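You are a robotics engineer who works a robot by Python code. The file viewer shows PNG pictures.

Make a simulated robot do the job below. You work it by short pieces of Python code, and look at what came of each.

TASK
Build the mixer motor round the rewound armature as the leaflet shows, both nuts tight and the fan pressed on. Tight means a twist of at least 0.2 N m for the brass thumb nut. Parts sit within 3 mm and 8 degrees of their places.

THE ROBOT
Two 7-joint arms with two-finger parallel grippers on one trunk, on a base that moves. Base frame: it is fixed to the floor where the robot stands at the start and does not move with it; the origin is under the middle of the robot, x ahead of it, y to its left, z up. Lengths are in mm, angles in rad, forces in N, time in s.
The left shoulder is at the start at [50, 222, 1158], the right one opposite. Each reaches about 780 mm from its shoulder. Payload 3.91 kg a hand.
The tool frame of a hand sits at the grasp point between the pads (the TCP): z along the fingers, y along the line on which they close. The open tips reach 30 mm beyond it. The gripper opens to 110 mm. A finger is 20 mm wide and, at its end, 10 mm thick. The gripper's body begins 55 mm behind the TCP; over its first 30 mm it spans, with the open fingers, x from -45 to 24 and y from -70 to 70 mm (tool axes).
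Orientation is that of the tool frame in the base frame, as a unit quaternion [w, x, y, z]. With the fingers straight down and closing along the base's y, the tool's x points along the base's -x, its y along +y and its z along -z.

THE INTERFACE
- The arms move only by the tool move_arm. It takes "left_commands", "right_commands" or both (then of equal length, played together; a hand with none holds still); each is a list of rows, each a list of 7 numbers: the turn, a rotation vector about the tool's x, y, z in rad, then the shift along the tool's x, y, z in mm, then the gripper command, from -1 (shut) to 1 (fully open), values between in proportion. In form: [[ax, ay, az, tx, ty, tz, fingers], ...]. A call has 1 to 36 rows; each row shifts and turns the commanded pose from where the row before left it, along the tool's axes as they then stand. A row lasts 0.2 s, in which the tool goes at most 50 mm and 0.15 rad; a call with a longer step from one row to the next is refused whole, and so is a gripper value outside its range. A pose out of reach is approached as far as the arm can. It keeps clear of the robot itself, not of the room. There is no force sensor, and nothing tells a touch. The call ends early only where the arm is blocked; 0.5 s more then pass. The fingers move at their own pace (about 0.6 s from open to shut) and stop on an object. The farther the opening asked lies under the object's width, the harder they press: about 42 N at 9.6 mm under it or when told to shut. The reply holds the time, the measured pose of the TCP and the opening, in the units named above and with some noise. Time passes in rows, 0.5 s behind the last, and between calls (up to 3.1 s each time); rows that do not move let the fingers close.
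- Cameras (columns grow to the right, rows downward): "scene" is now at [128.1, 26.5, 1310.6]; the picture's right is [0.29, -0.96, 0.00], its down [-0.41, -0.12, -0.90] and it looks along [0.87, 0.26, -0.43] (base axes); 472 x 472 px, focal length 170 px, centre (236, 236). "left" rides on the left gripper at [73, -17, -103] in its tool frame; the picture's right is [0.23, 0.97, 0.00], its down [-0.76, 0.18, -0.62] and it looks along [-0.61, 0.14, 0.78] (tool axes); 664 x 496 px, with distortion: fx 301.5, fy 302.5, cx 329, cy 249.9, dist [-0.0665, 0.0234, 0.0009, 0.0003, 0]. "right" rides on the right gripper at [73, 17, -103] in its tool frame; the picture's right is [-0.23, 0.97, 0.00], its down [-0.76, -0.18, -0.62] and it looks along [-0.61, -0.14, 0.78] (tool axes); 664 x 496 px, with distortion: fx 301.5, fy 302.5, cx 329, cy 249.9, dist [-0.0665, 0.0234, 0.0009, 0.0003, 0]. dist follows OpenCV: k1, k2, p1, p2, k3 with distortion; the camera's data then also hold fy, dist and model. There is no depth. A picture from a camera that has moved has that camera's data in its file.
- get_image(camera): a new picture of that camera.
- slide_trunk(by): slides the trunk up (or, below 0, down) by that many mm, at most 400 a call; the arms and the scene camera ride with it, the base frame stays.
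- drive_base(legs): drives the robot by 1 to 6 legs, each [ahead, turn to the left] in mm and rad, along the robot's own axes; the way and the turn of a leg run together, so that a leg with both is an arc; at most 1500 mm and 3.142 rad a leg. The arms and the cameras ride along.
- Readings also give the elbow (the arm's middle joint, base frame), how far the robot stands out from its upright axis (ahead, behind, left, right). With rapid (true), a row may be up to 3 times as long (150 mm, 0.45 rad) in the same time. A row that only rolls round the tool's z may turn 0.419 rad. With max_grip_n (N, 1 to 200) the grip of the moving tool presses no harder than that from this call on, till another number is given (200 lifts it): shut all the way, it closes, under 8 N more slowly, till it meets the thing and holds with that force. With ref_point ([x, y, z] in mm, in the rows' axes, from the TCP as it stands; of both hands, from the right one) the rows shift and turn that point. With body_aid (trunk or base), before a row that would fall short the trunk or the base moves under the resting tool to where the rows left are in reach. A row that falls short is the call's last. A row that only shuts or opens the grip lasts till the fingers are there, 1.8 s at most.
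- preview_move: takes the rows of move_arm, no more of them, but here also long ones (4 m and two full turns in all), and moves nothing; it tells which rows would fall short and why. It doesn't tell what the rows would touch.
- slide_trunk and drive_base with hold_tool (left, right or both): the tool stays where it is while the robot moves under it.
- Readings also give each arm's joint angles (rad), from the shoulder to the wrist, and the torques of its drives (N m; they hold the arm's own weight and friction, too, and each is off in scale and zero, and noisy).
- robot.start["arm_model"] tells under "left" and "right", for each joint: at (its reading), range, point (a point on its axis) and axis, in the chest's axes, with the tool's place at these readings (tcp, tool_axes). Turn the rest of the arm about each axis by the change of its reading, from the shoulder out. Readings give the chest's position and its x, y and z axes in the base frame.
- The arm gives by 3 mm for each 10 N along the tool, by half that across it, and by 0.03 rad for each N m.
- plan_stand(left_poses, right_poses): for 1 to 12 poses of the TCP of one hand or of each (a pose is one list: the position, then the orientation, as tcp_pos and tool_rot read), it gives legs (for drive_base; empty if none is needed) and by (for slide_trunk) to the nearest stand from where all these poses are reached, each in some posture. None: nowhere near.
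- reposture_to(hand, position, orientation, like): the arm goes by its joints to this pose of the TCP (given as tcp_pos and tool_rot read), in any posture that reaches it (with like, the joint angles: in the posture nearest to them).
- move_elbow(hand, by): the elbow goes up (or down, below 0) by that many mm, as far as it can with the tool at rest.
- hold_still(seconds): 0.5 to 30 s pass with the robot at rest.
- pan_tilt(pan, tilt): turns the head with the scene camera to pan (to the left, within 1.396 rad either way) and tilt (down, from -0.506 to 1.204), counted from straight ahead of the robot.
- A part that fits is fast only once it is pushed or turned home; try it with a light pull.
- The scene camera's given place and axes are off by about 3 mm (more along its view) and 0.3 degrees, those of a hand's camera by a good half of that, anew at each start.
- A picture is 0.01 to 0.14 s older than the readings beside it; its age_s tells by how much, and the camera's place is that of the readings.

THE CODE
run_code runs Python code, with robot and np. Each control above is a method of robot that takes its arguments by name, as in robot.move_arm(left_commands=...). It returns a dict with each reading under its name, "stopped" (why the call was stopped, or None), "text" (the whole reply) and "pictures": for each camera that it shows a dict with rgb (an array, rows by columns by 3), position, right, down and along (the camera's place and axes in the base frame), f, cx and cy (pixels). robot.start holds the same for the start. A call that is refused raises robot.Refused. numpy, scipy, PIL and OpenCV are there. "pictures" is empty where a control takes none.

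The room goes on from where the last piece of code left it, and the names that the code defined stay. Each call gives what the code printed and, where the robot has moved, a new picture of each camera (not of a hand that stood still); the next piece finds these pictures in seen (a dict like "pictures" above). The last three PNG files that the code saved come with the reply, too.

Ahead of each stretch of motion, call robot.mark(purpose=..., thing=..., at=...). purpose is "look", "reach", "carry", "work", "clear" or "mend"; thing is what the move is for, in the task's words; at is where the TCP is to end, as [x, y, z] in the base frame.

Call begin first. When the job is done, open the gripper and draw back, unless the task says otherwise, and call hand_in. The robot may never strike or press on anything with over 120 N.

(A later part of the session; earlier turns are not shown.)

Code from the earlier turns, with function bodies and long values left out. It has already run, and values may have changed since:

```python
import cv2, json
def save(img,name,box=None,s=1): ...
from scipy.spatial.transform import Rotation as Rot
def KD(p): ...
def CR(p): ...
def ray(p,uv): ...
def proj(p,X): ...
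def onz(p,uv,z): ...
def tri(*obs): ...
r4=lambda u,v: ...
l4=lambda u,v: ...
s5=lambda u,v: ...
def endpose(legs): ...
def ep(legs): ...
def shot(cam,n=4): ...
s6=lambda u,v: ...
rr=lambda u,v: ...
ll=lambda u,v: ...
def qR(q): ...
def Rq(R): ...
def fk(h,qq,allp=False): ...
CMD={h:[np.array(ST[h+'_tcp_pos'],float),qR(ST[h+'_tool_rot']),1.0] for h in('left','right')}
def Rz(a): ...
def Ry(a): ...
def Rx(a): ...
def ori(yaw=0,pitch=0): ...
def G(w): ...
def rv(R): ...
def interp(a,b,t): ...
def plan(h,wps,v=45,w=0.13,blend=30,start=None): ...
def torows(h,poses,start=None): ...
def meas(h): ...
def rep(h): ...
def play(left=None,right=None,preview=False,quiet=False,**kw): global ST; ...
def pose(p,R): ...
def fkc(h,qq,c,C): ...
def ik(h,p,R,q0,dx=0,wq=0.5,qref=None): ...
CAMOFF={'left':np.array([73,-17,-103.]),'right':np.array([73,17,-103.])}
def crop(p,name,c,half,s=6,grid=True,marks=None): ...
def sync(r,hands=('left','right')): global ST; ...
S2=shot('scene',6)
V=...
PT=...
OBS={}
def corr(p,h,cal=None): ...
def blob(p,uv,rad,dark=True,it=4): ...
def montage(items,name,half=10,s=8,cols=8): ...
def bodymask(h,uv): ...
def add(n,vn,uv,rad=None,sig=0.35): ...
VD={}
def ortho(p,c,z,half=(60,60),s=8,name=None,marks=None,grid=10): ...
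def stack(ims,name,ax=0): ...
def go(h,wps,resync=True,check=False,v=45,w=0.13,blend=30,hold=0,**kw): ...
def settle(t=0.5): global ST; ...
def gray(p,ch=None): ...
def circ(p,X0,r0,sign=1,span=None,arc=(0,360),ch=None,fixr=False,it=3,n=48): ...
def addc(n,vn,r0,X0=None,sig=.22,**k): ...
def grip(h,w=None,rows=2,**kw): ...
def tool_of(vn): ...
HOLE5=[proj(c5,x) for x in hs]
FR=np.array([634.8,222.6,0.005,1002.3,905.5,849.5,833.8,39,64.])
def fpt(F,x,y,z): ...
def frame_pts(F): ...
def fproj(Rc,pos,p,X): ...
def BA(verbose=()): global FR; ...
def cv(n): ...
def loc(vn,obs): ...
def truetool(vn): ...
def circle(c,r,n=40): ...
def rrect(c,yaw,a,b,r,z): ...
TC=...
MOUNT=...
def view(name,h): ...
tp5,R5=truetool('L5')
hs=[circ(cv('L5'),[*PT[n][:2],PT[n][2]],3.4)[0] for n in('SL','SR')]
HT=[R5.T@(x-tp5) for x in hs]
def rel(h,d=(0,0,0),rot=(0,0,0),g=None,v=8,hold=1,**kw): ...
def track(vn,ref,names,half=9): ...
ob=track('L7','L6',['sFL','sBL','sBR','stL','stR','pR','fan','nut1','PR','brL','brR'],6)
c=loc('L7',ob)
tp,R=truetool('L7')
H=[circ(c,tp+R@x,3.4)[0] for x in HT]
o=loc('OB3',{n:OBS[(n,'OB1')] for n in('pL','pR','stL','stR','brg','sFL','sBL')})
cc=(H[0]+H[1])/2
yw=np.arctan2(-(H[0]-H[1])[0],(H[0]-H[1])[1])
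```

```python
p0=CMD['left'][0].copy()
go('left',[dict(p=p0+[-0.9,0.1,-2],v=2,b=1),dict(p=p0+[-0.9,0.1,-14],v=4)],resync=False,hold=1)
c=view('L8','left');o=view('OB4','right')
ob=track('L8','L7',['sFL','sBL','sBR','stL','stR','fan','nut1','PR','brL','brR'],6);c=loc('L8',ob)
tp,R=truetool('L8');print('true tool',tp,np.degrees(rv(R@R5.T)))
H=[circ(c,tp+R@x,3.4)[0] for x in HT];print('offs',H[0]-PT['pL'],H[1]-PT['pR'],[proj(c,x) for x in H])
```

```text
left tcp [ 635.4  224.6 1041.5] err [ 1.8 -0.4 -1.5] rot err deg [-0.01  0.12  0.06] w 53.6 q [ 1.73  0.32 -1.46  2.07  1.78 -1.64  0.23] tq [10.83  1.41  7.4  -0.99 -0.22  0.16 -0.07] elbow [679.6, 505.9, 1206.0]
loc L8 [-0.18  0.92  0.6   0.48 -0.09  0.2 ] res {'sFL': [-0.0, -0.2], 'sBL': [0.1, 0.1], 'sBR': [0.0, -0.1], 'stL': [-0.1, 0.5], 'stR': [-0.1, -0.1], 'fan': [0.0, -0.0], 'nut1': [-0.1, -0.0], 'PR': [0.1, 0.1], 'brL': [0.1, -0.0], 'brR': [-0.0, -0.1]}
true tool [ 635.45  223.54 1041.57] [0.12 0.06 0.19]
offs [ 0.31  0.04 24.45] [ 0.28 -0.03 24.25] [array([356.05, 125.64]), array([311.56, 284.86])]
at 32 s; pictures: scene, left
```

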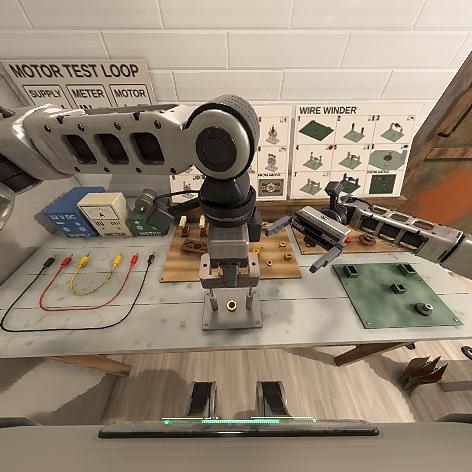

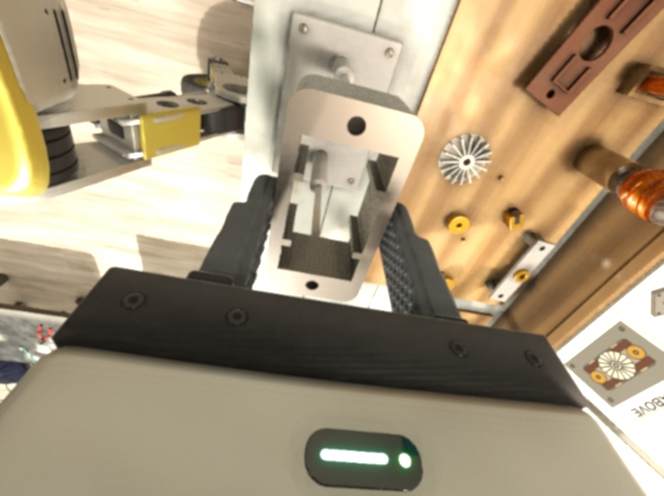

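```python
p0=CMD['left'][0].copy()
go('left',[dict(p=p0+[-0.2,0,-76],v=14,b=2),dict(p=p0+[-0.2,0,-90],v=4)],resync=False,hold=1)
c=view('L9','left');o=view('OB5','right')
ob=track('L9','L8',['sFL','sBL','fan','nut1','PR'],6);c=loc('L9',ob)
tp,R=truetool('L9');print('true tool',tp,np.degrees(rv(R@R5.T)))
o=loc('OB5',{n:OBS[(n,'OB1')] for n in('pL','pR','stL','stR','brg','sFL','sBL')})
crop(o,'b.png',(390,200),(75,75),8,marks=[proj(o,rrect(FR,FR[2],27,53,9,FR[4]+35)),proj(o,rrect(FR,FR[2],27,53,9,FR[4]))]);
```

```text
left tcp [634.  223.1 954. ] err [ 0.6 -1.9  1. ] rot err deg [-0.09  0.04  0.14] w 53.6 q [ 1.58  0.32 -1.63  2.1   1.55 -1.52  0.24] tq [ 9.42 -0.2   5.23 -0.03 -0.12  0.01  0.  ] elbow [684.9, 510.3, 1158.8]
loc L9 [ 0.83  0.55 -1.14 -0.28  2.22  1.7 ] res {'sFL': [-0.1, -0.1], 'sBL': [0.1, 0.1], 'fan': [0.0, -0.0], 'nut1': [-0.0, 0.0], 'PR': [0.1, 0.0]}
true tool [635.05 223.6  955.25] [ 0.   -0.04  0.18]
loc OB5 [-0.09  0.06  0.18 -0.23  0.57 -0.05] res {'pL': [0.1, 0.1], 'pR': [-0.1, 0.0], 'stL': [0.2, 0.2], 'stR': [0.0, -0.4], 'brg': [-0.1, -0.0], 'sFL': [0.3, 0.1], 'sBL': [0.1, -0.2]}
b.png origin 315 125 scale 8
at 35 s; pictures: scene, right, left, b.png
```

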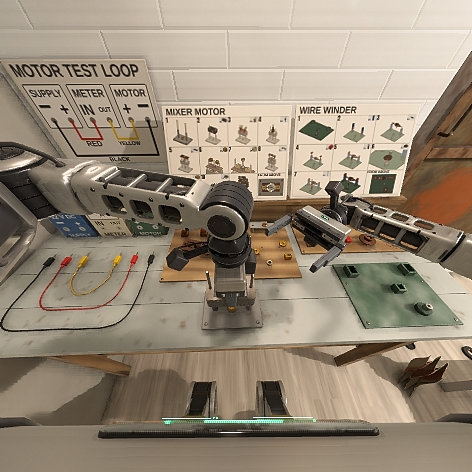

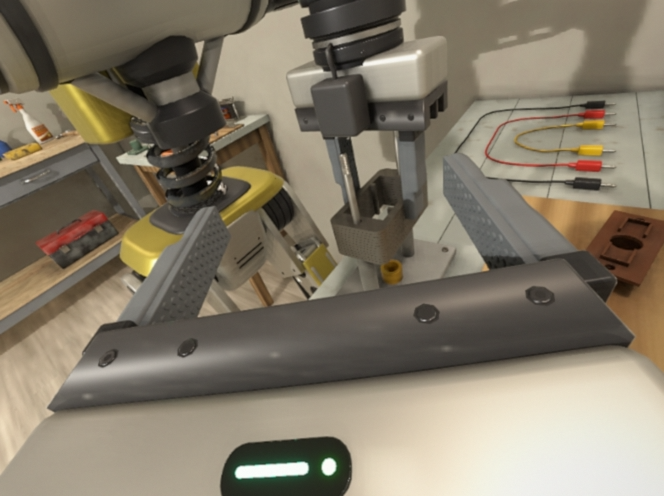

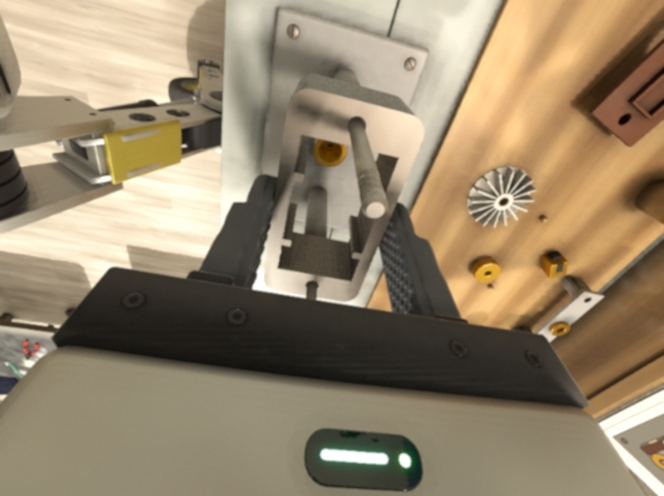

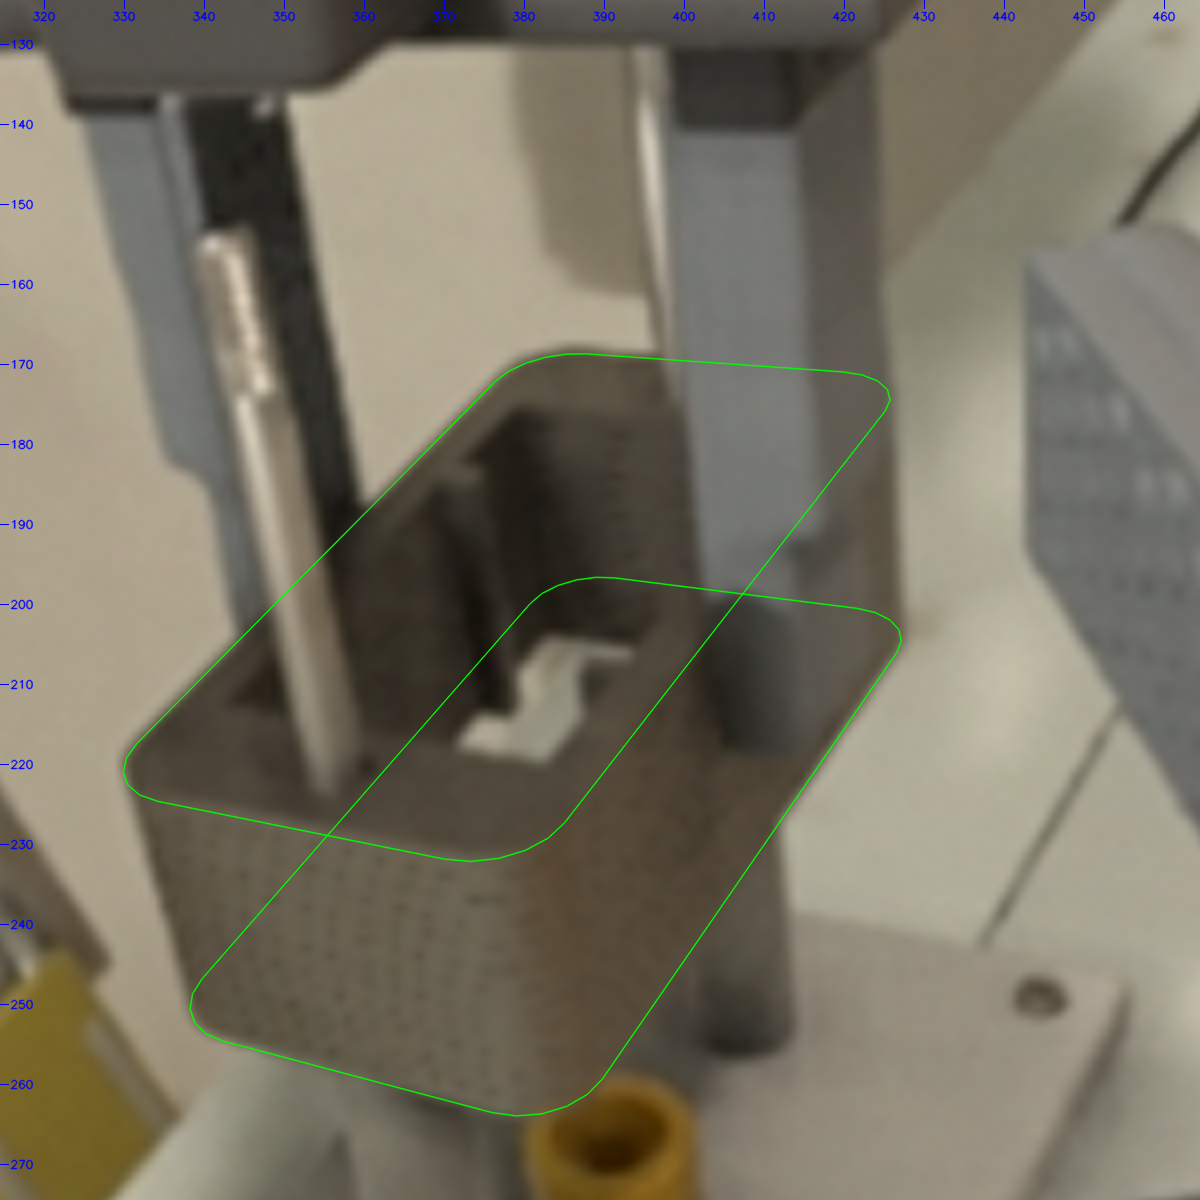

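```python
lb=lambda u,v:(285+(u+.5)/6-.5,(v+.5)/6-.5); l3=lambda u,v:(440+(u+.5)/8-.5,85+(v+.5)/8-.5)
# top corners: (near robot,-y),(near,+y),(far,+y),(far,-y)
A_LB=[lb(1283,184),lb(1378,180),lb(1208,573),lb(1117,576)];A_L3=[l3(727,343),l3(790,220),l3(1163,323),l3(1078,449)]
B_LB=[lb(741,205),lb(853,199),lb(766,589),lb(671,595)];B_L3=[l3(424,829),l3(478,738),l3(812,817),l3(748,913)]
for nm,a,b in(('A',A_LB,A_L3),('B',B_LB,B_L3)):
    Q=np.array([tri((cv('LB'),u),(cv('L3'),w))[0] for u,w in zip(a,b)]);print(nm,Q,Q.mean(0));PT['coil'+nm]=Q.mean(0)
z=(PT['coilA'][2]+PT['coilB'][2])/2
stack([ortho(cv(v),[922,365],z,(42,65),6) for v in('LB','L3','L5')],'a.png')
crop(V['L5'][0],'b.png',(590,270),(74,110),5);
```

```text
A [[895.34 387.06 893.04]
 [896.31 401.46 890.05]
 [950.53 402.76 890.4 ]
 [949.27 386.93 892.42]] [922.86 394.55 891.48]
B [[896.65 317.47 890.46]
 [896.26 331.75 890.75]
 [950.32 332.82 890.65]
 [949.53 317.73 892.25]] [923.19 324.94 891.03]
b.png origin 516 160 scale 5
at 35 s; pictures: a.png, b.png
```

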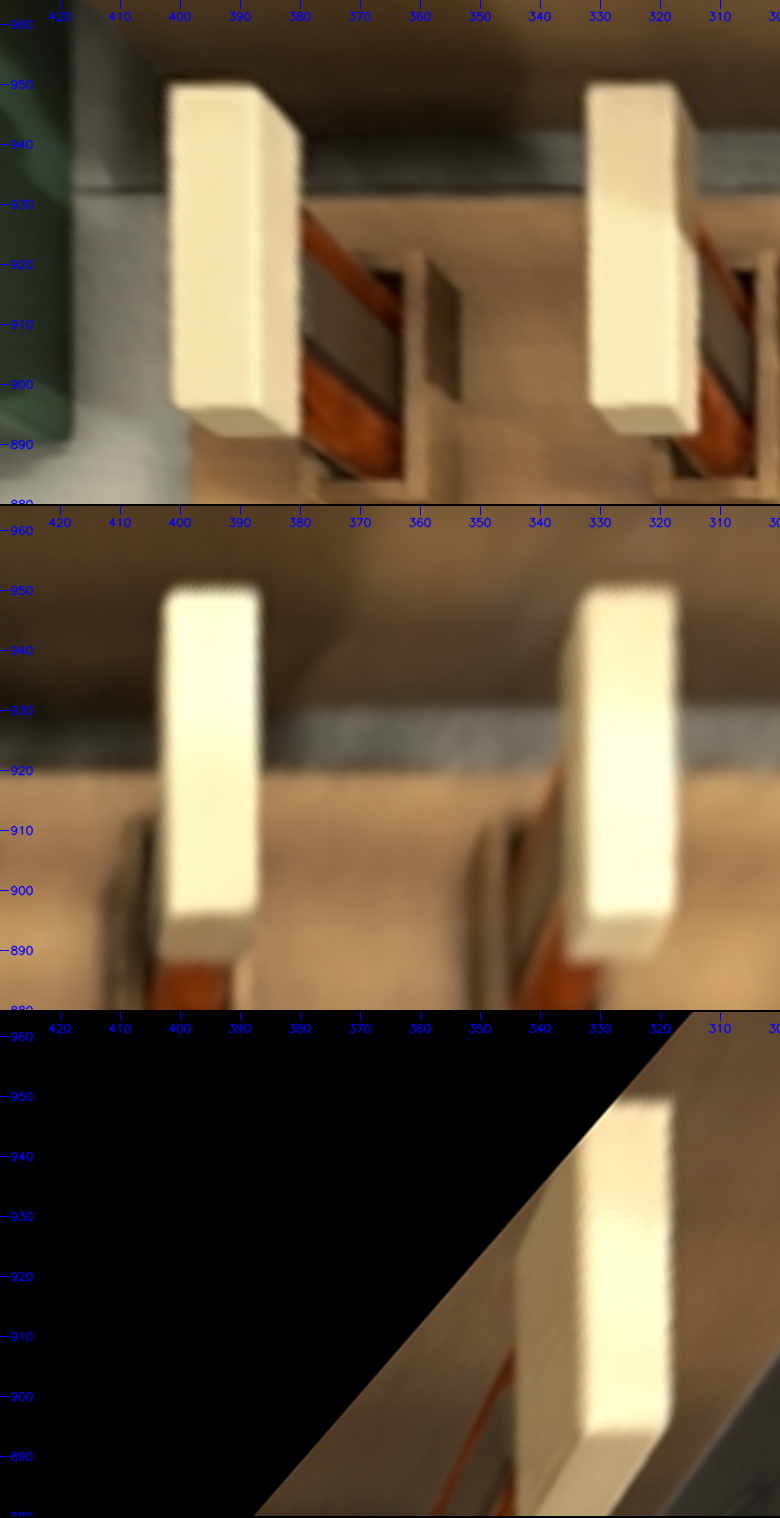

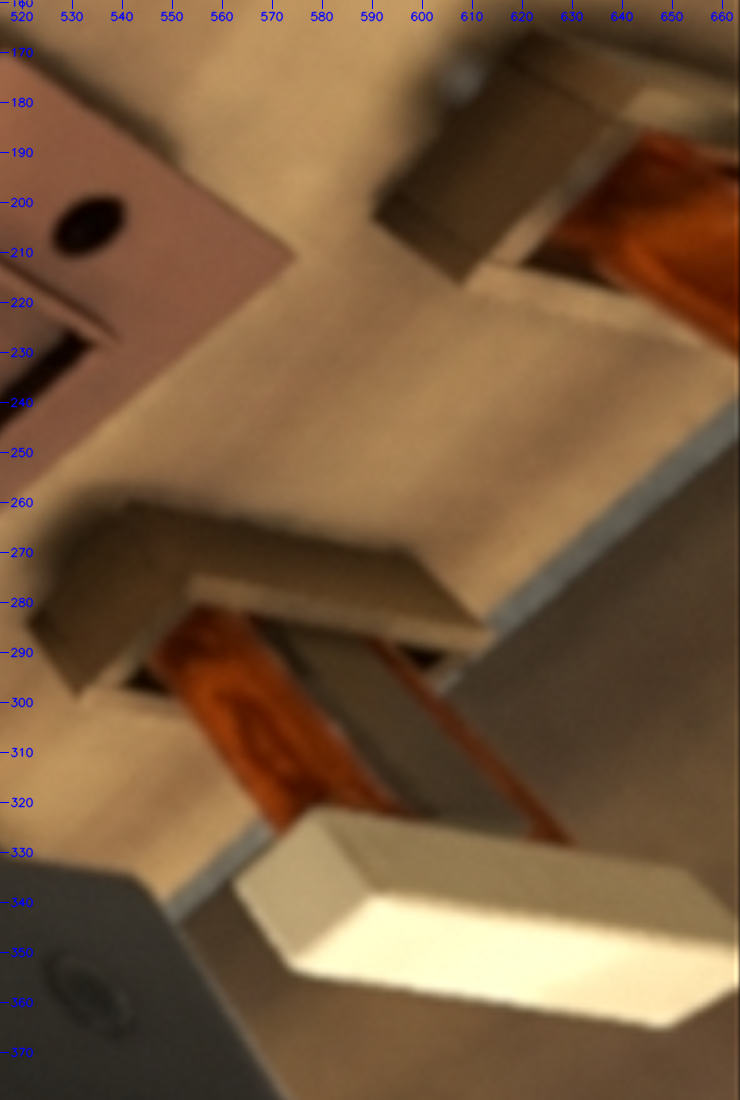

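```python
print('motor shaft tip',tri((cv('L2'),(267,251)),(cv('R1'),(631,203)),(cv('LB'),(657,103))))
print('box corner',tri((cv('L2'),(229,222)),(cv('R1'),(580,195)),(cv('LB'),(583,63))))
print('ledge top corner', tri((cv('LB'),(522,141)),(S2,(172,204))))
for z in(895,905): print(onz(cv('LB'),(522,141),z),onz(cv('LB'),(300,158),z))
print('foot',onz(cv('LB'),(420,88),823))
crop(V['LB'][0],'a.png',(570,110),(94,110),5);
```

```text
motor shaft tip (array([934.83, 526.27, 934.33]), array([0.29, 1.04, 0.87]))
box corner (array([919.91, 468.04, 904.48]), array([0.39, 3.7 , 3.85]))
ledge top corner (array([979.  , 439.93, 918.84]), array([2.7, 2.7]))
[1003.43  465.96  895.  ] [1010.53  225.98  895.  ]
[994.37 456.47 905.  ] [1001.17  226.48  905.  ]
foot [984.36 365.41 823.  ]
a.png origin 476 0 scale 5
at 35 s; pictures: a.png
```

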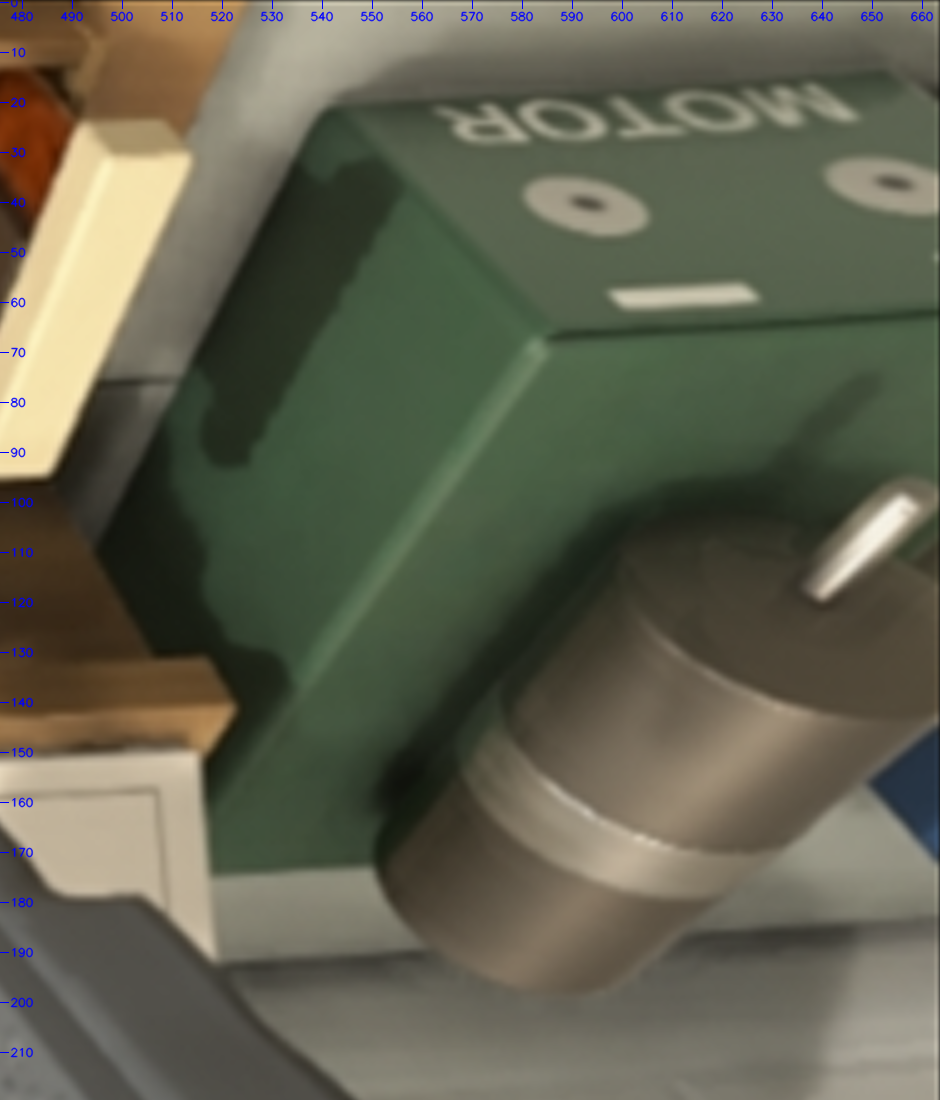

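```python
robot.mark(purpose="clear",thing="stator",at=[635,224,1045])
p0=CMD['left'][0].copy()
play(left=[[p0+[0,0,1],CMD['left'][1],G(66)],[p0+[0,0,2],CMD['left'][1],G(66)]],quiet=True)
robot.mark(purpose="reach",thing="first field coil",at=[923,394.6,909])
go('left',[dict(p=[634.6,224,1062],b=25,v=35),dict(p=[800,330,1060],b=80),dict(p=[922.5,394.6,1000],R=ori(-89.7),b=30),dict(p=[922.5,394.6,940],v=25)],check=True,hold=1)
c=view('L10','left');o=view('OB6','right')
ortho(c,[922,365],891.2,(42,65),8,'a.png',marks=[PT['coilA'],PT['coilB']]);
```

```text
left tcp [921.4 393.5 941.4] err [-1.1 -1.1  1.4] rot err deg [ 0.   -0.16  0.02] w 65.6 q [ 1.5   0.43 -1.55  1.    1.52 -1.53 -0.97] tq [14.53  0.92  4.95  0.59 -0.15  0.06  0.01] elbow [668.3, 542.5, 1142.5]
at 39 s; pictures: scene, right, left, a.png
```

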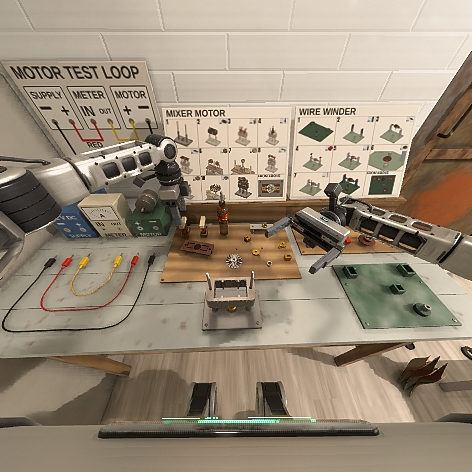

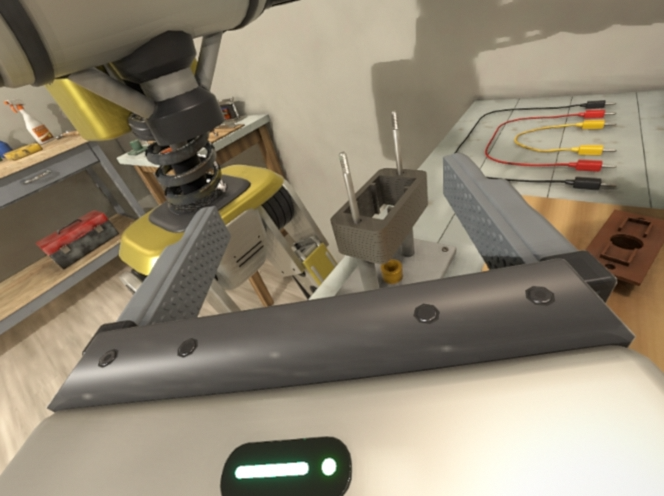

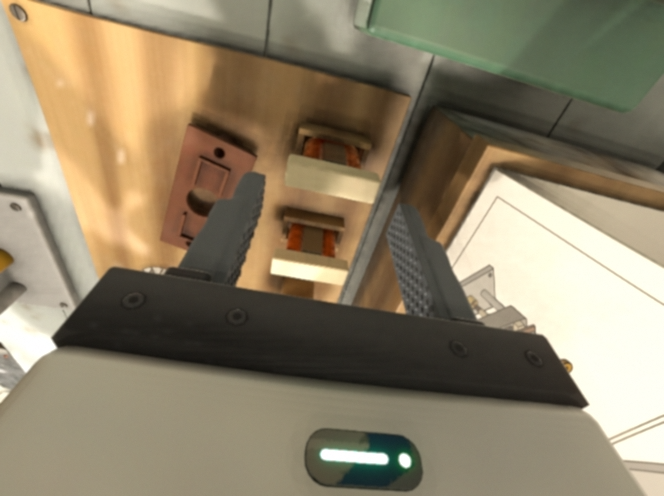

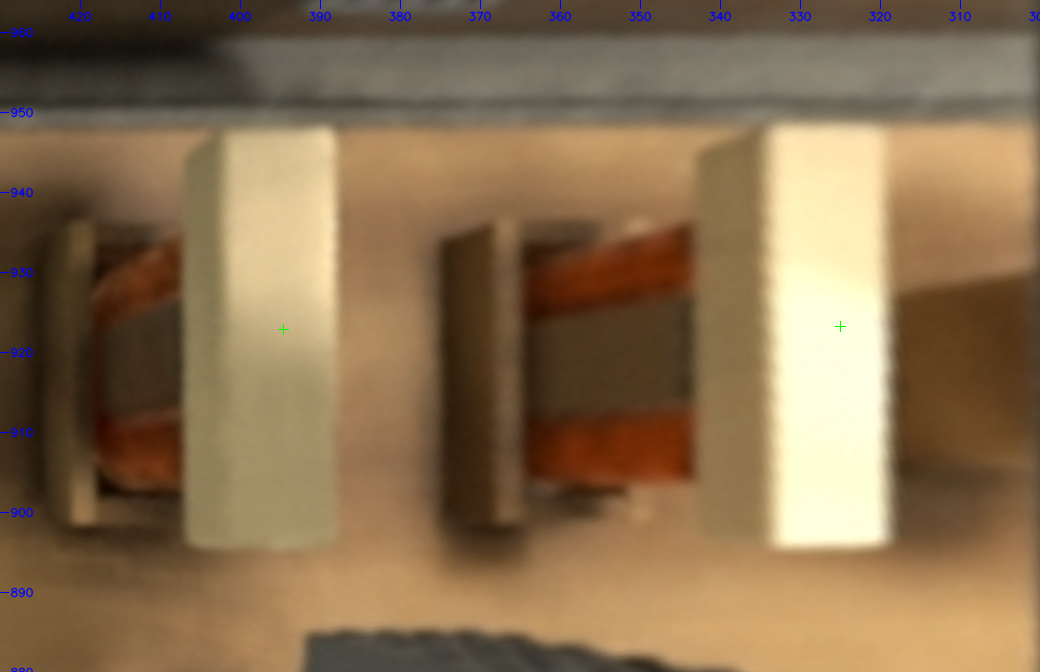

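```python
rel('left',(0.6,0.8,-31.4),(0,0.1,0),v=14,hold=0)
grip('left',rows=2)
c=view('L11','left')
print(truetool('L11')[0])
ortho(c,[922,375],890,(42,55),8,'a.png',marks=[PT['coilA'],PT['coilB']]);
```

```text
left tcp [922.7 395.5 910.3] err [-0.4  0.1  1.7] rot err deg [ 0.   -0.26  0.02] w 65.6 q [ 1.44  0.41 -1.55  0.97  1.49 -1.48 -0.98] tq [14.36  1.14  4.74  1.04 -0.26  0.2  -0.05] elbow [672.1, 538.1, 1129.2]
left tcp [923.8 395.4 910.4] err [ 0.7 -0.   1.8] rot err deg [ 0.   -0.26  0.02] w 53.3 q [ 1.44  0.41 -1.55  0.96  1.49 -1.48 -0.99] tq [13.98  0.79  4.72  0.76 -0.06  0.16 -0.07] elbow [672.8, 535.0, 1129.2]
[923.8 395.4 910.4]
at 41 s; pictures: scene, right, left, a.png
```

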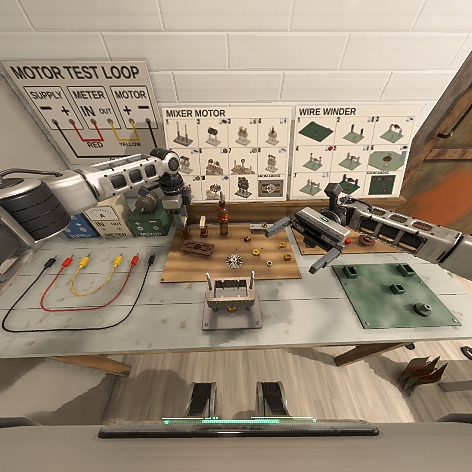

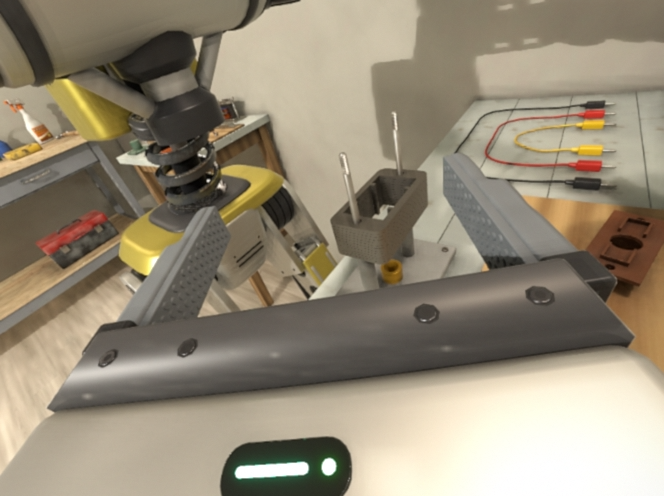

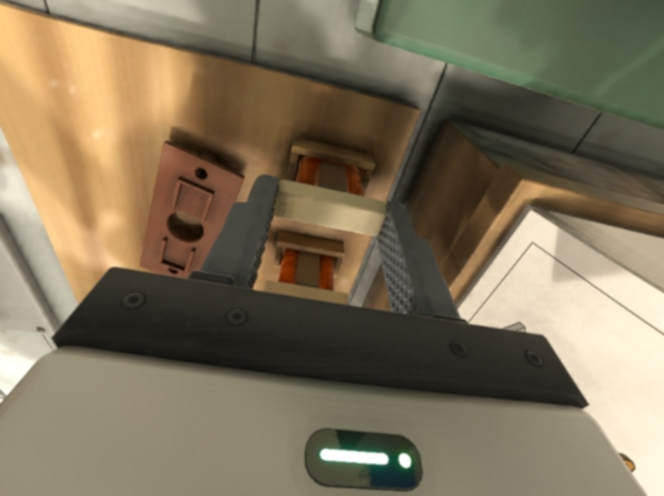

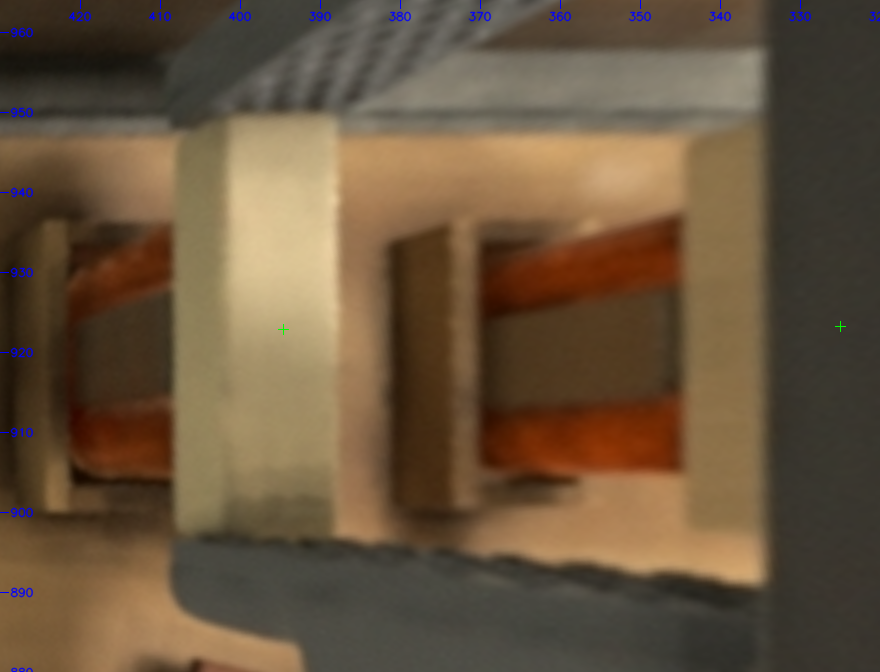

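```python
robot.mark(purpose="carry",thing="first field coil",at=[635,196.4,971])
p=meas('left')[0]
go('left',[dict(p=p+[0,0,50],v=22,b=20),dict(p=[770,245,1050],b=70),dict(p=[660,208,1046],b=12),dict(p=[635.0,196.6,1040],v=20,b=4),dict(p=[635.0,196.6,1029],R=ori(-89.7),v=10)],check=True,hold=2)
c=view('L12','left');o=view('OB7','right')
crop(o,'b.png',(375,160),(70,85),7);
```

```text
left tcp [ 634.1  196.9 1029.3] err [-0.9  0.3  0.3] rot err deg [-0.08 -0.08  0.1 ] w 53.3 q [ 1.67  0.22 -1.45  2.    1.71 -1.66  0.26] tq [ 9.26  0.47  5.87 -0.13 -0.24  0.22 -0.06] elbow [685.4, 474.9, 1188.0]
b.png origin 305 75 scale 7
at 44 s; pictures: scene, left, b.png
```

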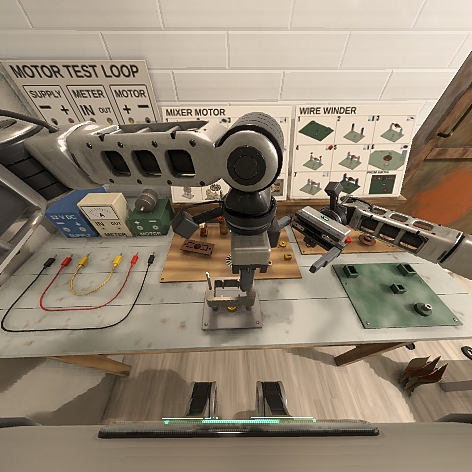

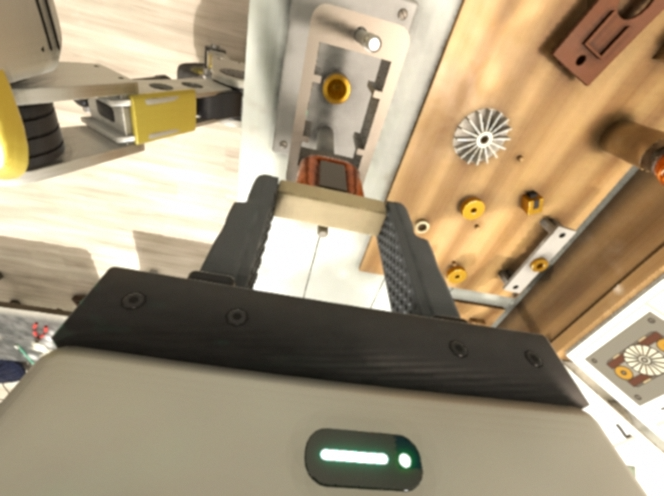

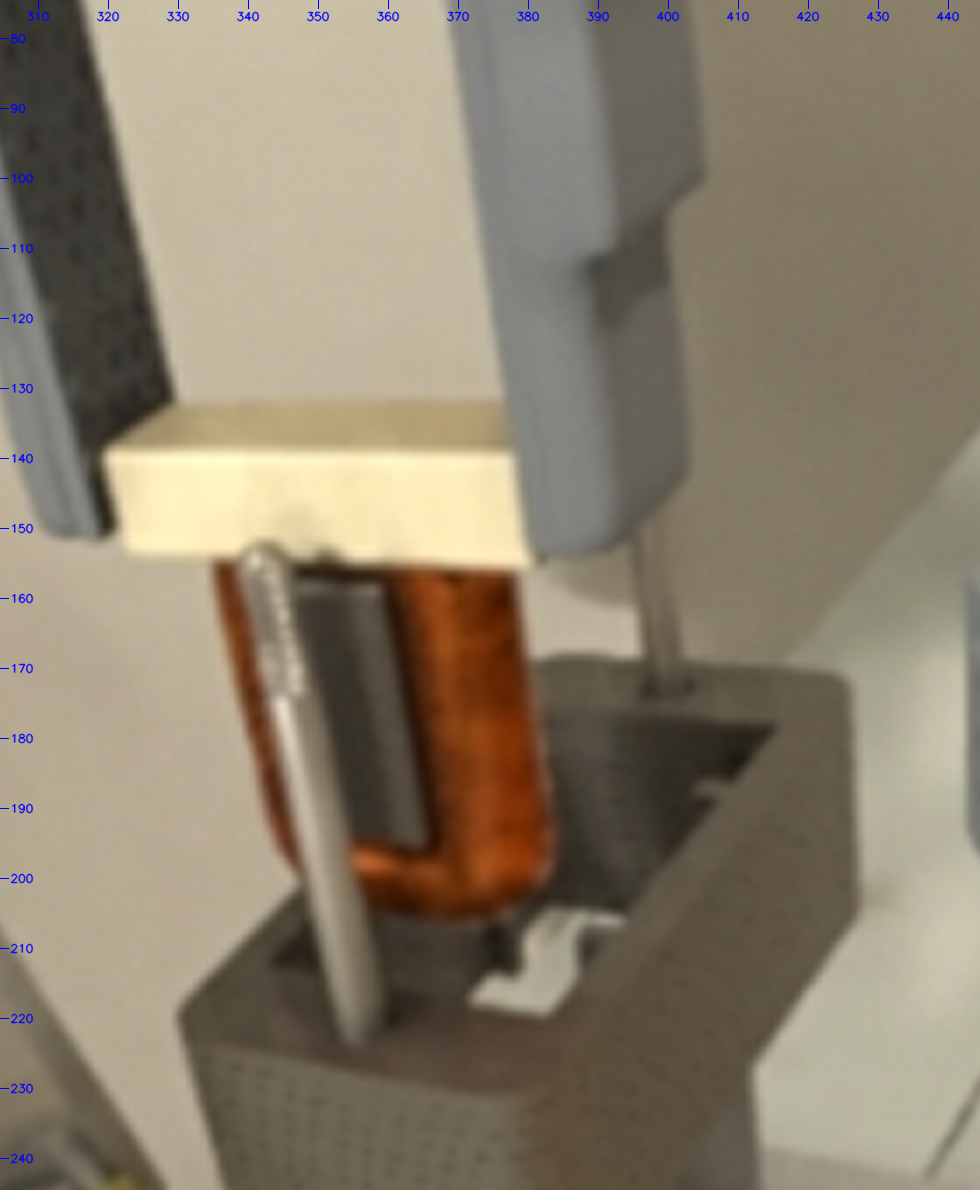

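```python
def autoloc(vn,names,extra=None,it=2):
    RAD=dict(fan=3.4,PR=3.4,PL=3.4,brL=3.2,brR=3.2,nut1=2.3,nut2=2.3)
    for k in range(it):
        c=cv(vn);ob=dict(extra or {})
        for n in names:
            uv=proj(c,PT[n]);d=(PT[n]-c['position'])@c['along']
            if k==0: uv=blob(c,uv,301*(RAD[n]+2.2)/d+.5)
            X,r,e=circ(c,onz(c,uv,PT[n][2]),RAD[n]);ob[n]=(proj(c,X),.25 if e<.15 else .45)
        if k==it-1: c=loc(vn,ob)
        else:
            import io,contextlib
            with contextlib.redirect_stdout(io.StringIO()): loc(vn,ob)
    LASTOB[vn]=ob;return c
LASTOB={}
c=autoloc('L12',['fan','PR','brL','brR','nut1'])
pl=circ(c,PT['pL'],2.0,sign=0,span=1.5);print('pL',pl);bg=circ(c,PT['brg'],10,sign=1,span=2.5,ch=(0,0,1));print('brg',bg)
c=loc('L12',{**LASTOB['L12'],'pL':(proj(c,pl[0]),.5),'brg':(proj(c,bg[0]),.5)})
tp,R=truetool('L12');print(tp)
OBREF={n:OBS[(n,'OB1')] for n in('pL','pR','stL','stR','brg','sFL','sBL')}
o=loc('OB7',OBREF)
def box(c,yaw,a,b,z0,z1):
    P=lambda z:np.array([[a,b,0],[-a,b,0],[-a,-b,0],[a,-b,0],[a,b,0]])@Rz(yaw).T+[c[0],c[1],z]
    A,B=P(z0),P(z1);return [A,B]+[np.array([A[i],B[i]]) for i in range(4)]
ZS=FR[4]+35
bar=tp+R@[-0.8,-0.3,20.4];print('bar top centre',bar,'slot',fpt(FR,0,-27.9,ZS))
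ortho(c,[635,235],ZS,(40,55),9,'a.png',marks=[box(FR,FR[2],20.25,35.5,ZS,ZS)[0],box(fpt(FR,0,-27.9,0),FR[2],20.25,7.6,ZS,ZS)[0],box(fpt(FR,0,27.9,0),FR[2],20.25,7.6,ZS,ZS)[0]])
crop(o,'b.png',(365,175),(60,60),9,marks=[proj(o,x) for x in box(bar,FR[2],26.7,7,bar[2],bar[2]-12)]+[proj(o,rrect(bar,FR[2],19,6.5,6,bar[2]-z)) for z in(20,52)]+[proj(o,box(fpt(FR,0,-27.9,0),FR[2],20.25,7.6,ZS,ZS)[0])]);
```

```text
loc L12 [ 0.55  0.59  0.56 -1.12  0.66 -0.09] res {'fan': [0.1, 0.1], 'PR': [0.0, 0.1], 'brL': [0.1, -0.3], 'brR': [-0.1, -0.1], 'nut1': [-0.1, 0.1]}
pL (array([ 634.07,  266.93, 1001.81]), np.float64(2.110898303745349), 0.025444635572744644)
brg (array([634.3 , 221.26, 847.94]), np.float64(9.431295040097602), 0.9396888048238289)
loc L12 [ 0.95  0.01  0.55 -1.64 -0.38  1.25] res {'fan': [-0.1, 0.3], 'PR': [-0.1, 0.1], 'brL': [0.2, -0.3], 'brR': [0.0, -0.0], 'nut1': [-0.1, 0.2], 'pL': [0.1, 0.0], 'brg': [0.6, -2.1]}
[ 635.11  196.6  1029.01]
loc OB7 [-0.21  0.02  0.17 -0.2   0.46 -0.16] res {'pL': [0.1, 0.2], 'pR': [-0.1, 0.0], 'stL': [0.2, 0.2], 'stR': [0.0, -0.4], 'brg': [-0.1, -0.0], 'sFL': [0.3, 0.1], 'sBL': [0.1, -0.2]}
bar top centre [ 634.88  195.81 1008.61] slot [634.75 195.49 939.69]
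b.png origin 305 115 scale 9
at 44 s; pictures: a.png, b.png
```

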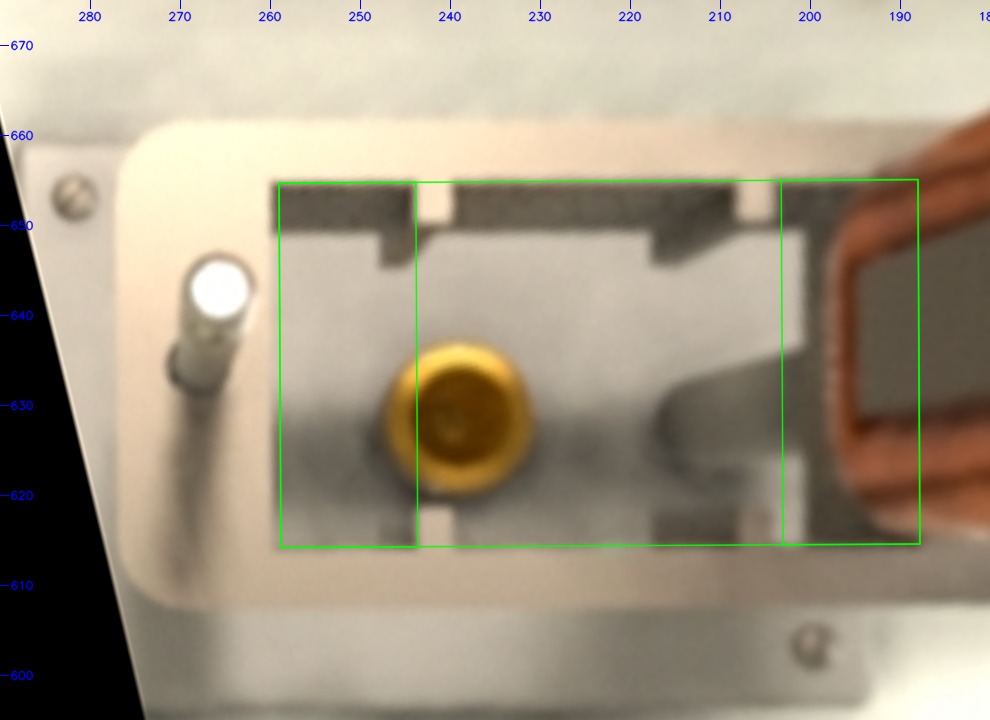

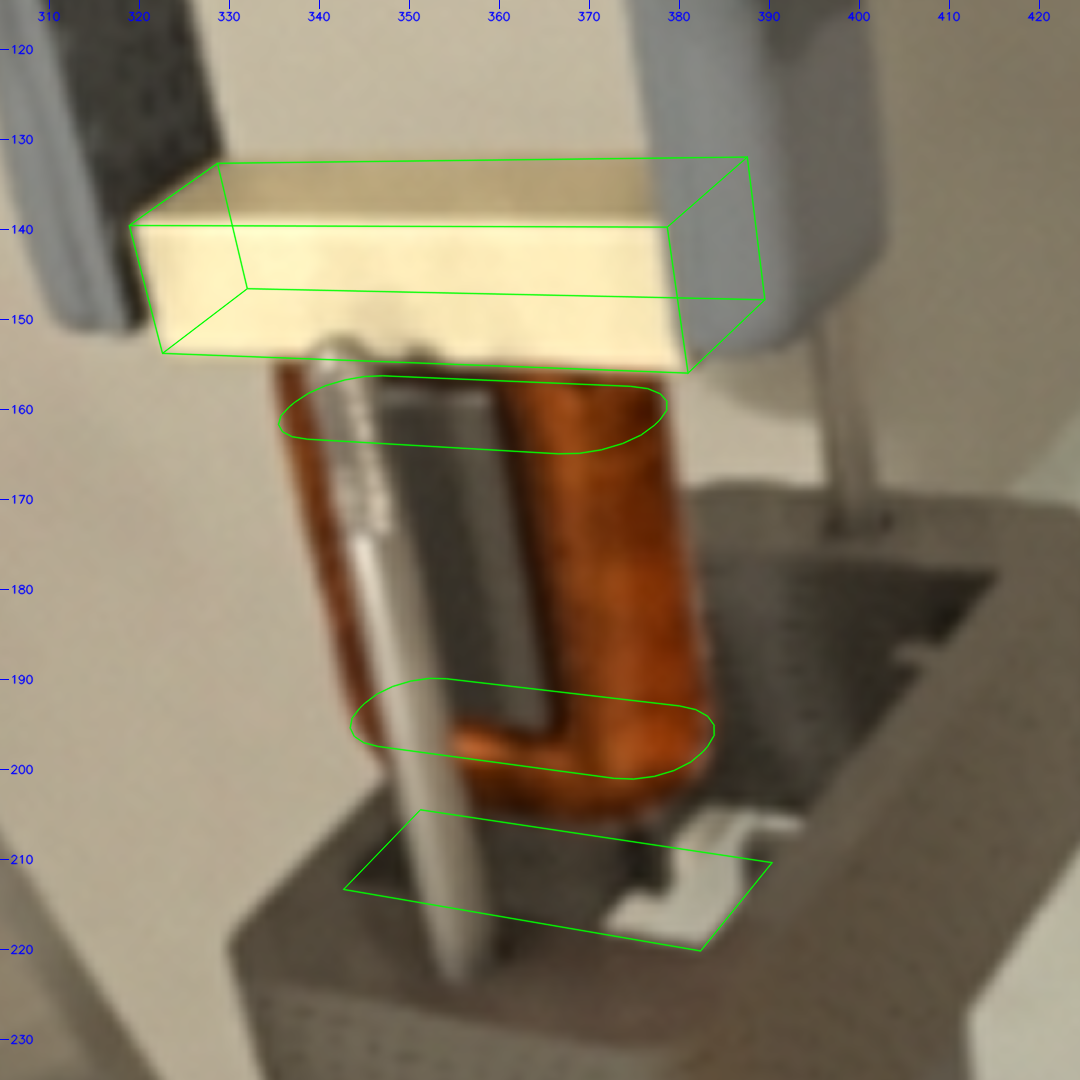

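```python
def patch_shift(a,b,uv,half=(18,10),sr=10):
    "pixel shift of a patch between two pictures"
    ga,gb=gray(a).astype(np.float32),gray(b).astype(np.float32);u,v=int(uv[0]),int(uv[1]);hx,hy=half
    m=cv2.matchTemplate(gb[v-hy-sr:v+hy+sr+1,u-hx-sr:u+hx+sr+1],ga[v-hy:v+hy+1,u-hx:u+hx+1],cv2.TM_CCOEFF_NORMED);i,j=np.unravel_index(m.argmax(),m.shape);return (j-sr,i-sr,round(float(m.max()),2))
z0=meas('left')[0][2]
rel('left',(-0.2,0.2,-17),v=6,hold=0)
c=view('L13','left');dz=meas('left')[0][2]-z0;sh=patch_shift(V['L12'][0],V['L13'][0],(330,197),(45,28));print(dz,sh)
if dz<-15 and abs(sh[0])<=1 and abs(sh[1])<=1:
    p0=CMD['left'][0].copy()
    go('left',[dict(p=p0+[0,0,-33],v=12,b=2),dict(p=p0+[0,0,-42],v=4)],resync=False,hold=1)
    c=view('L14','left');o=view('OB8','right');o=loc('OB8',OBREF)
    b=fpt(FR,0,-27.4,ZS+12)
    crop(o,'b.png',(375,205),(60,50),9,marks=[proj(o,x) for x in box(b,FR[2],26.7,7,b[2],b[2]-12)]);
```

```text
left tcp [ 634.1  196.3 1010.6] err [-0.7 -0.5 -1.4] rot err deg [ 0.   -0.16  0.1 ] w 53.3 q [ 1.64  0.22 -1.49  2.02  1.67 -1.63  0.26] tq [ 9.43  0.39  5.97 -0.03 -0.2   0.23 -0.02] elbow [686.6, 479.4, 1182.3]
-18.699999999999932 (np.int64(2), np.int64(0), 0.94)
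at 45 s; pictures: scene, left
```

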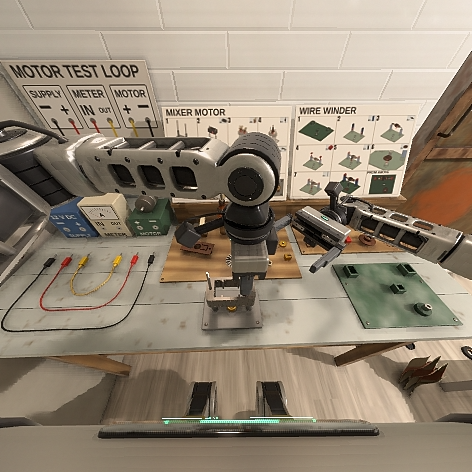

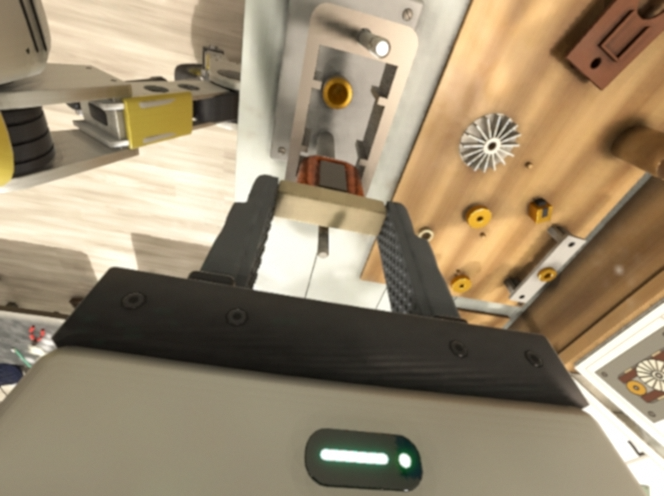

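```python
p0=CMD['left'][0].copy()
go('left',[dict(p=p0+[0,0,-33],v=12,b=2),dict(p=p0+[0,0,-42],v=4)],resync=False,hold=1)
c=view('L14','left');o=view('OB8','right');o=loc('OB8',OBREF)
b=fpt(FR,0,-27.4,ZS+12)
crop(o,'b.png',(375,205),(60,50),9,marks=[proj(o,x) for x in box(b,FR[2],26.7,7,b[2],b[2]-12)]);
```

```text
left tcp [634.6 197.1 973.9] err [-0.2  0.3  3.9] rot err deg [-0.08 -0.24  0.02] w 53.3 q [ 1.57  0.23 -1.56  2.03  1.57 -1.58  0.26] tq [ 8.46  0.16  4.36  0.64 -0.31  0.24 -0.02] elbow [687.3, 484.6, 1159.6]
loc OB8 [-0.13  0.09  0.17 -0.26  0.49 -0.04] res {'pL': [0.1, 0.1], 'pR': [-0.1, 0.0], 'stL': [0.2, 0.2], 'stR': [0.0, -0.4], 'brg': [-0.1, -0.0], 'sFL': [0.3, 0.1], 'sBL': [0.1, -0.2]}
b.png origin 315 155 scale 9
at 47 s; pictures: scene, right, left, b.png
```

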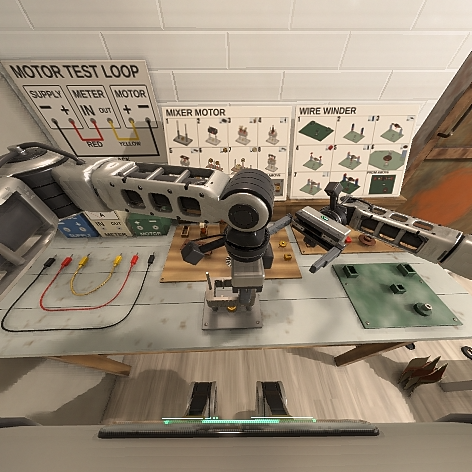

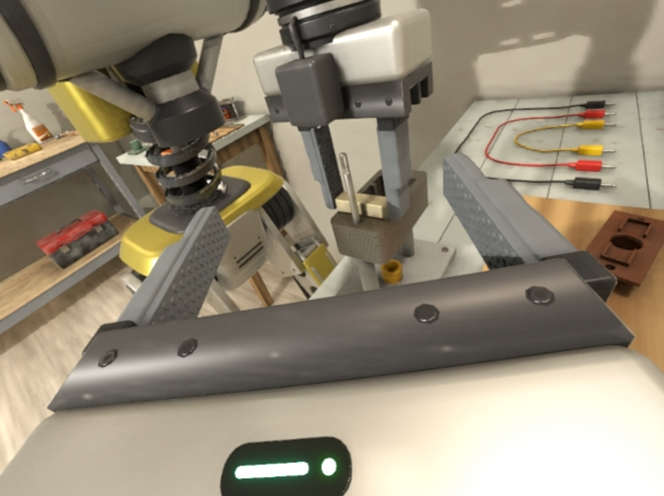

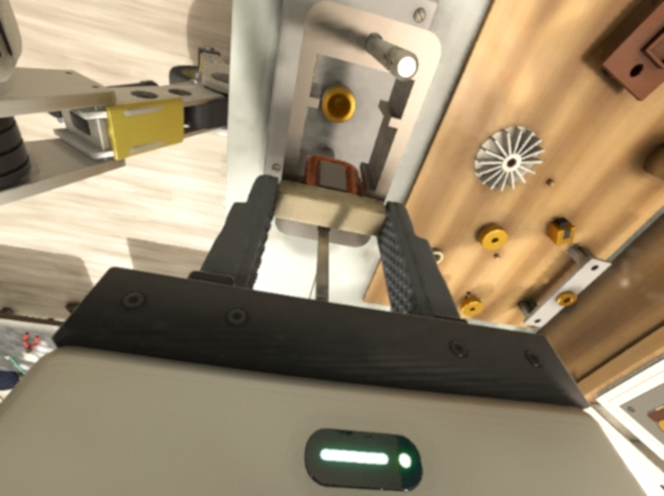

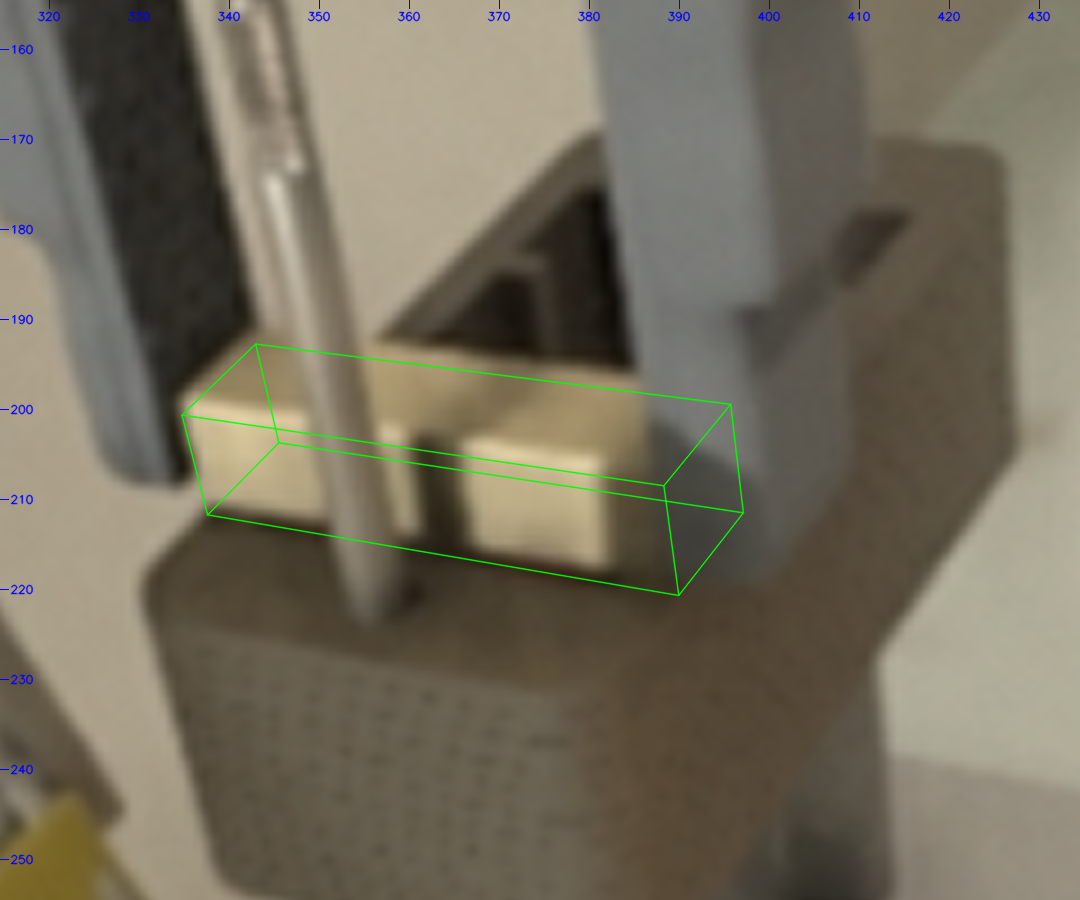

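```python
robot.mark(purpose="work",thing="first field coil",at=[635,196.6,972])
rel('left',(0,0,-4),v=3,hold=0)
c=view('L15','left');o=view('OB9','right')
stack([crop(V[v][0],None,(370,208),(45,25),12) for v in('OB8','OB9')],'b.png')
```

```text
left tcp [634.5 197.1 973.9] err [-0.3  0.3  7.9] rot err deg [-0.08 -0.24  0.02] w 53.3 q [ 1.57  0.23 -1.56  2.03  1.57 -1.58  0.26] tq [ 5.22 -0.24  1.67 -0.32 -0.43  0.54 -0.11] elbow [687.3, 484.6, 1159.6]
at 48 s; pictures: scene, right, b.png
```

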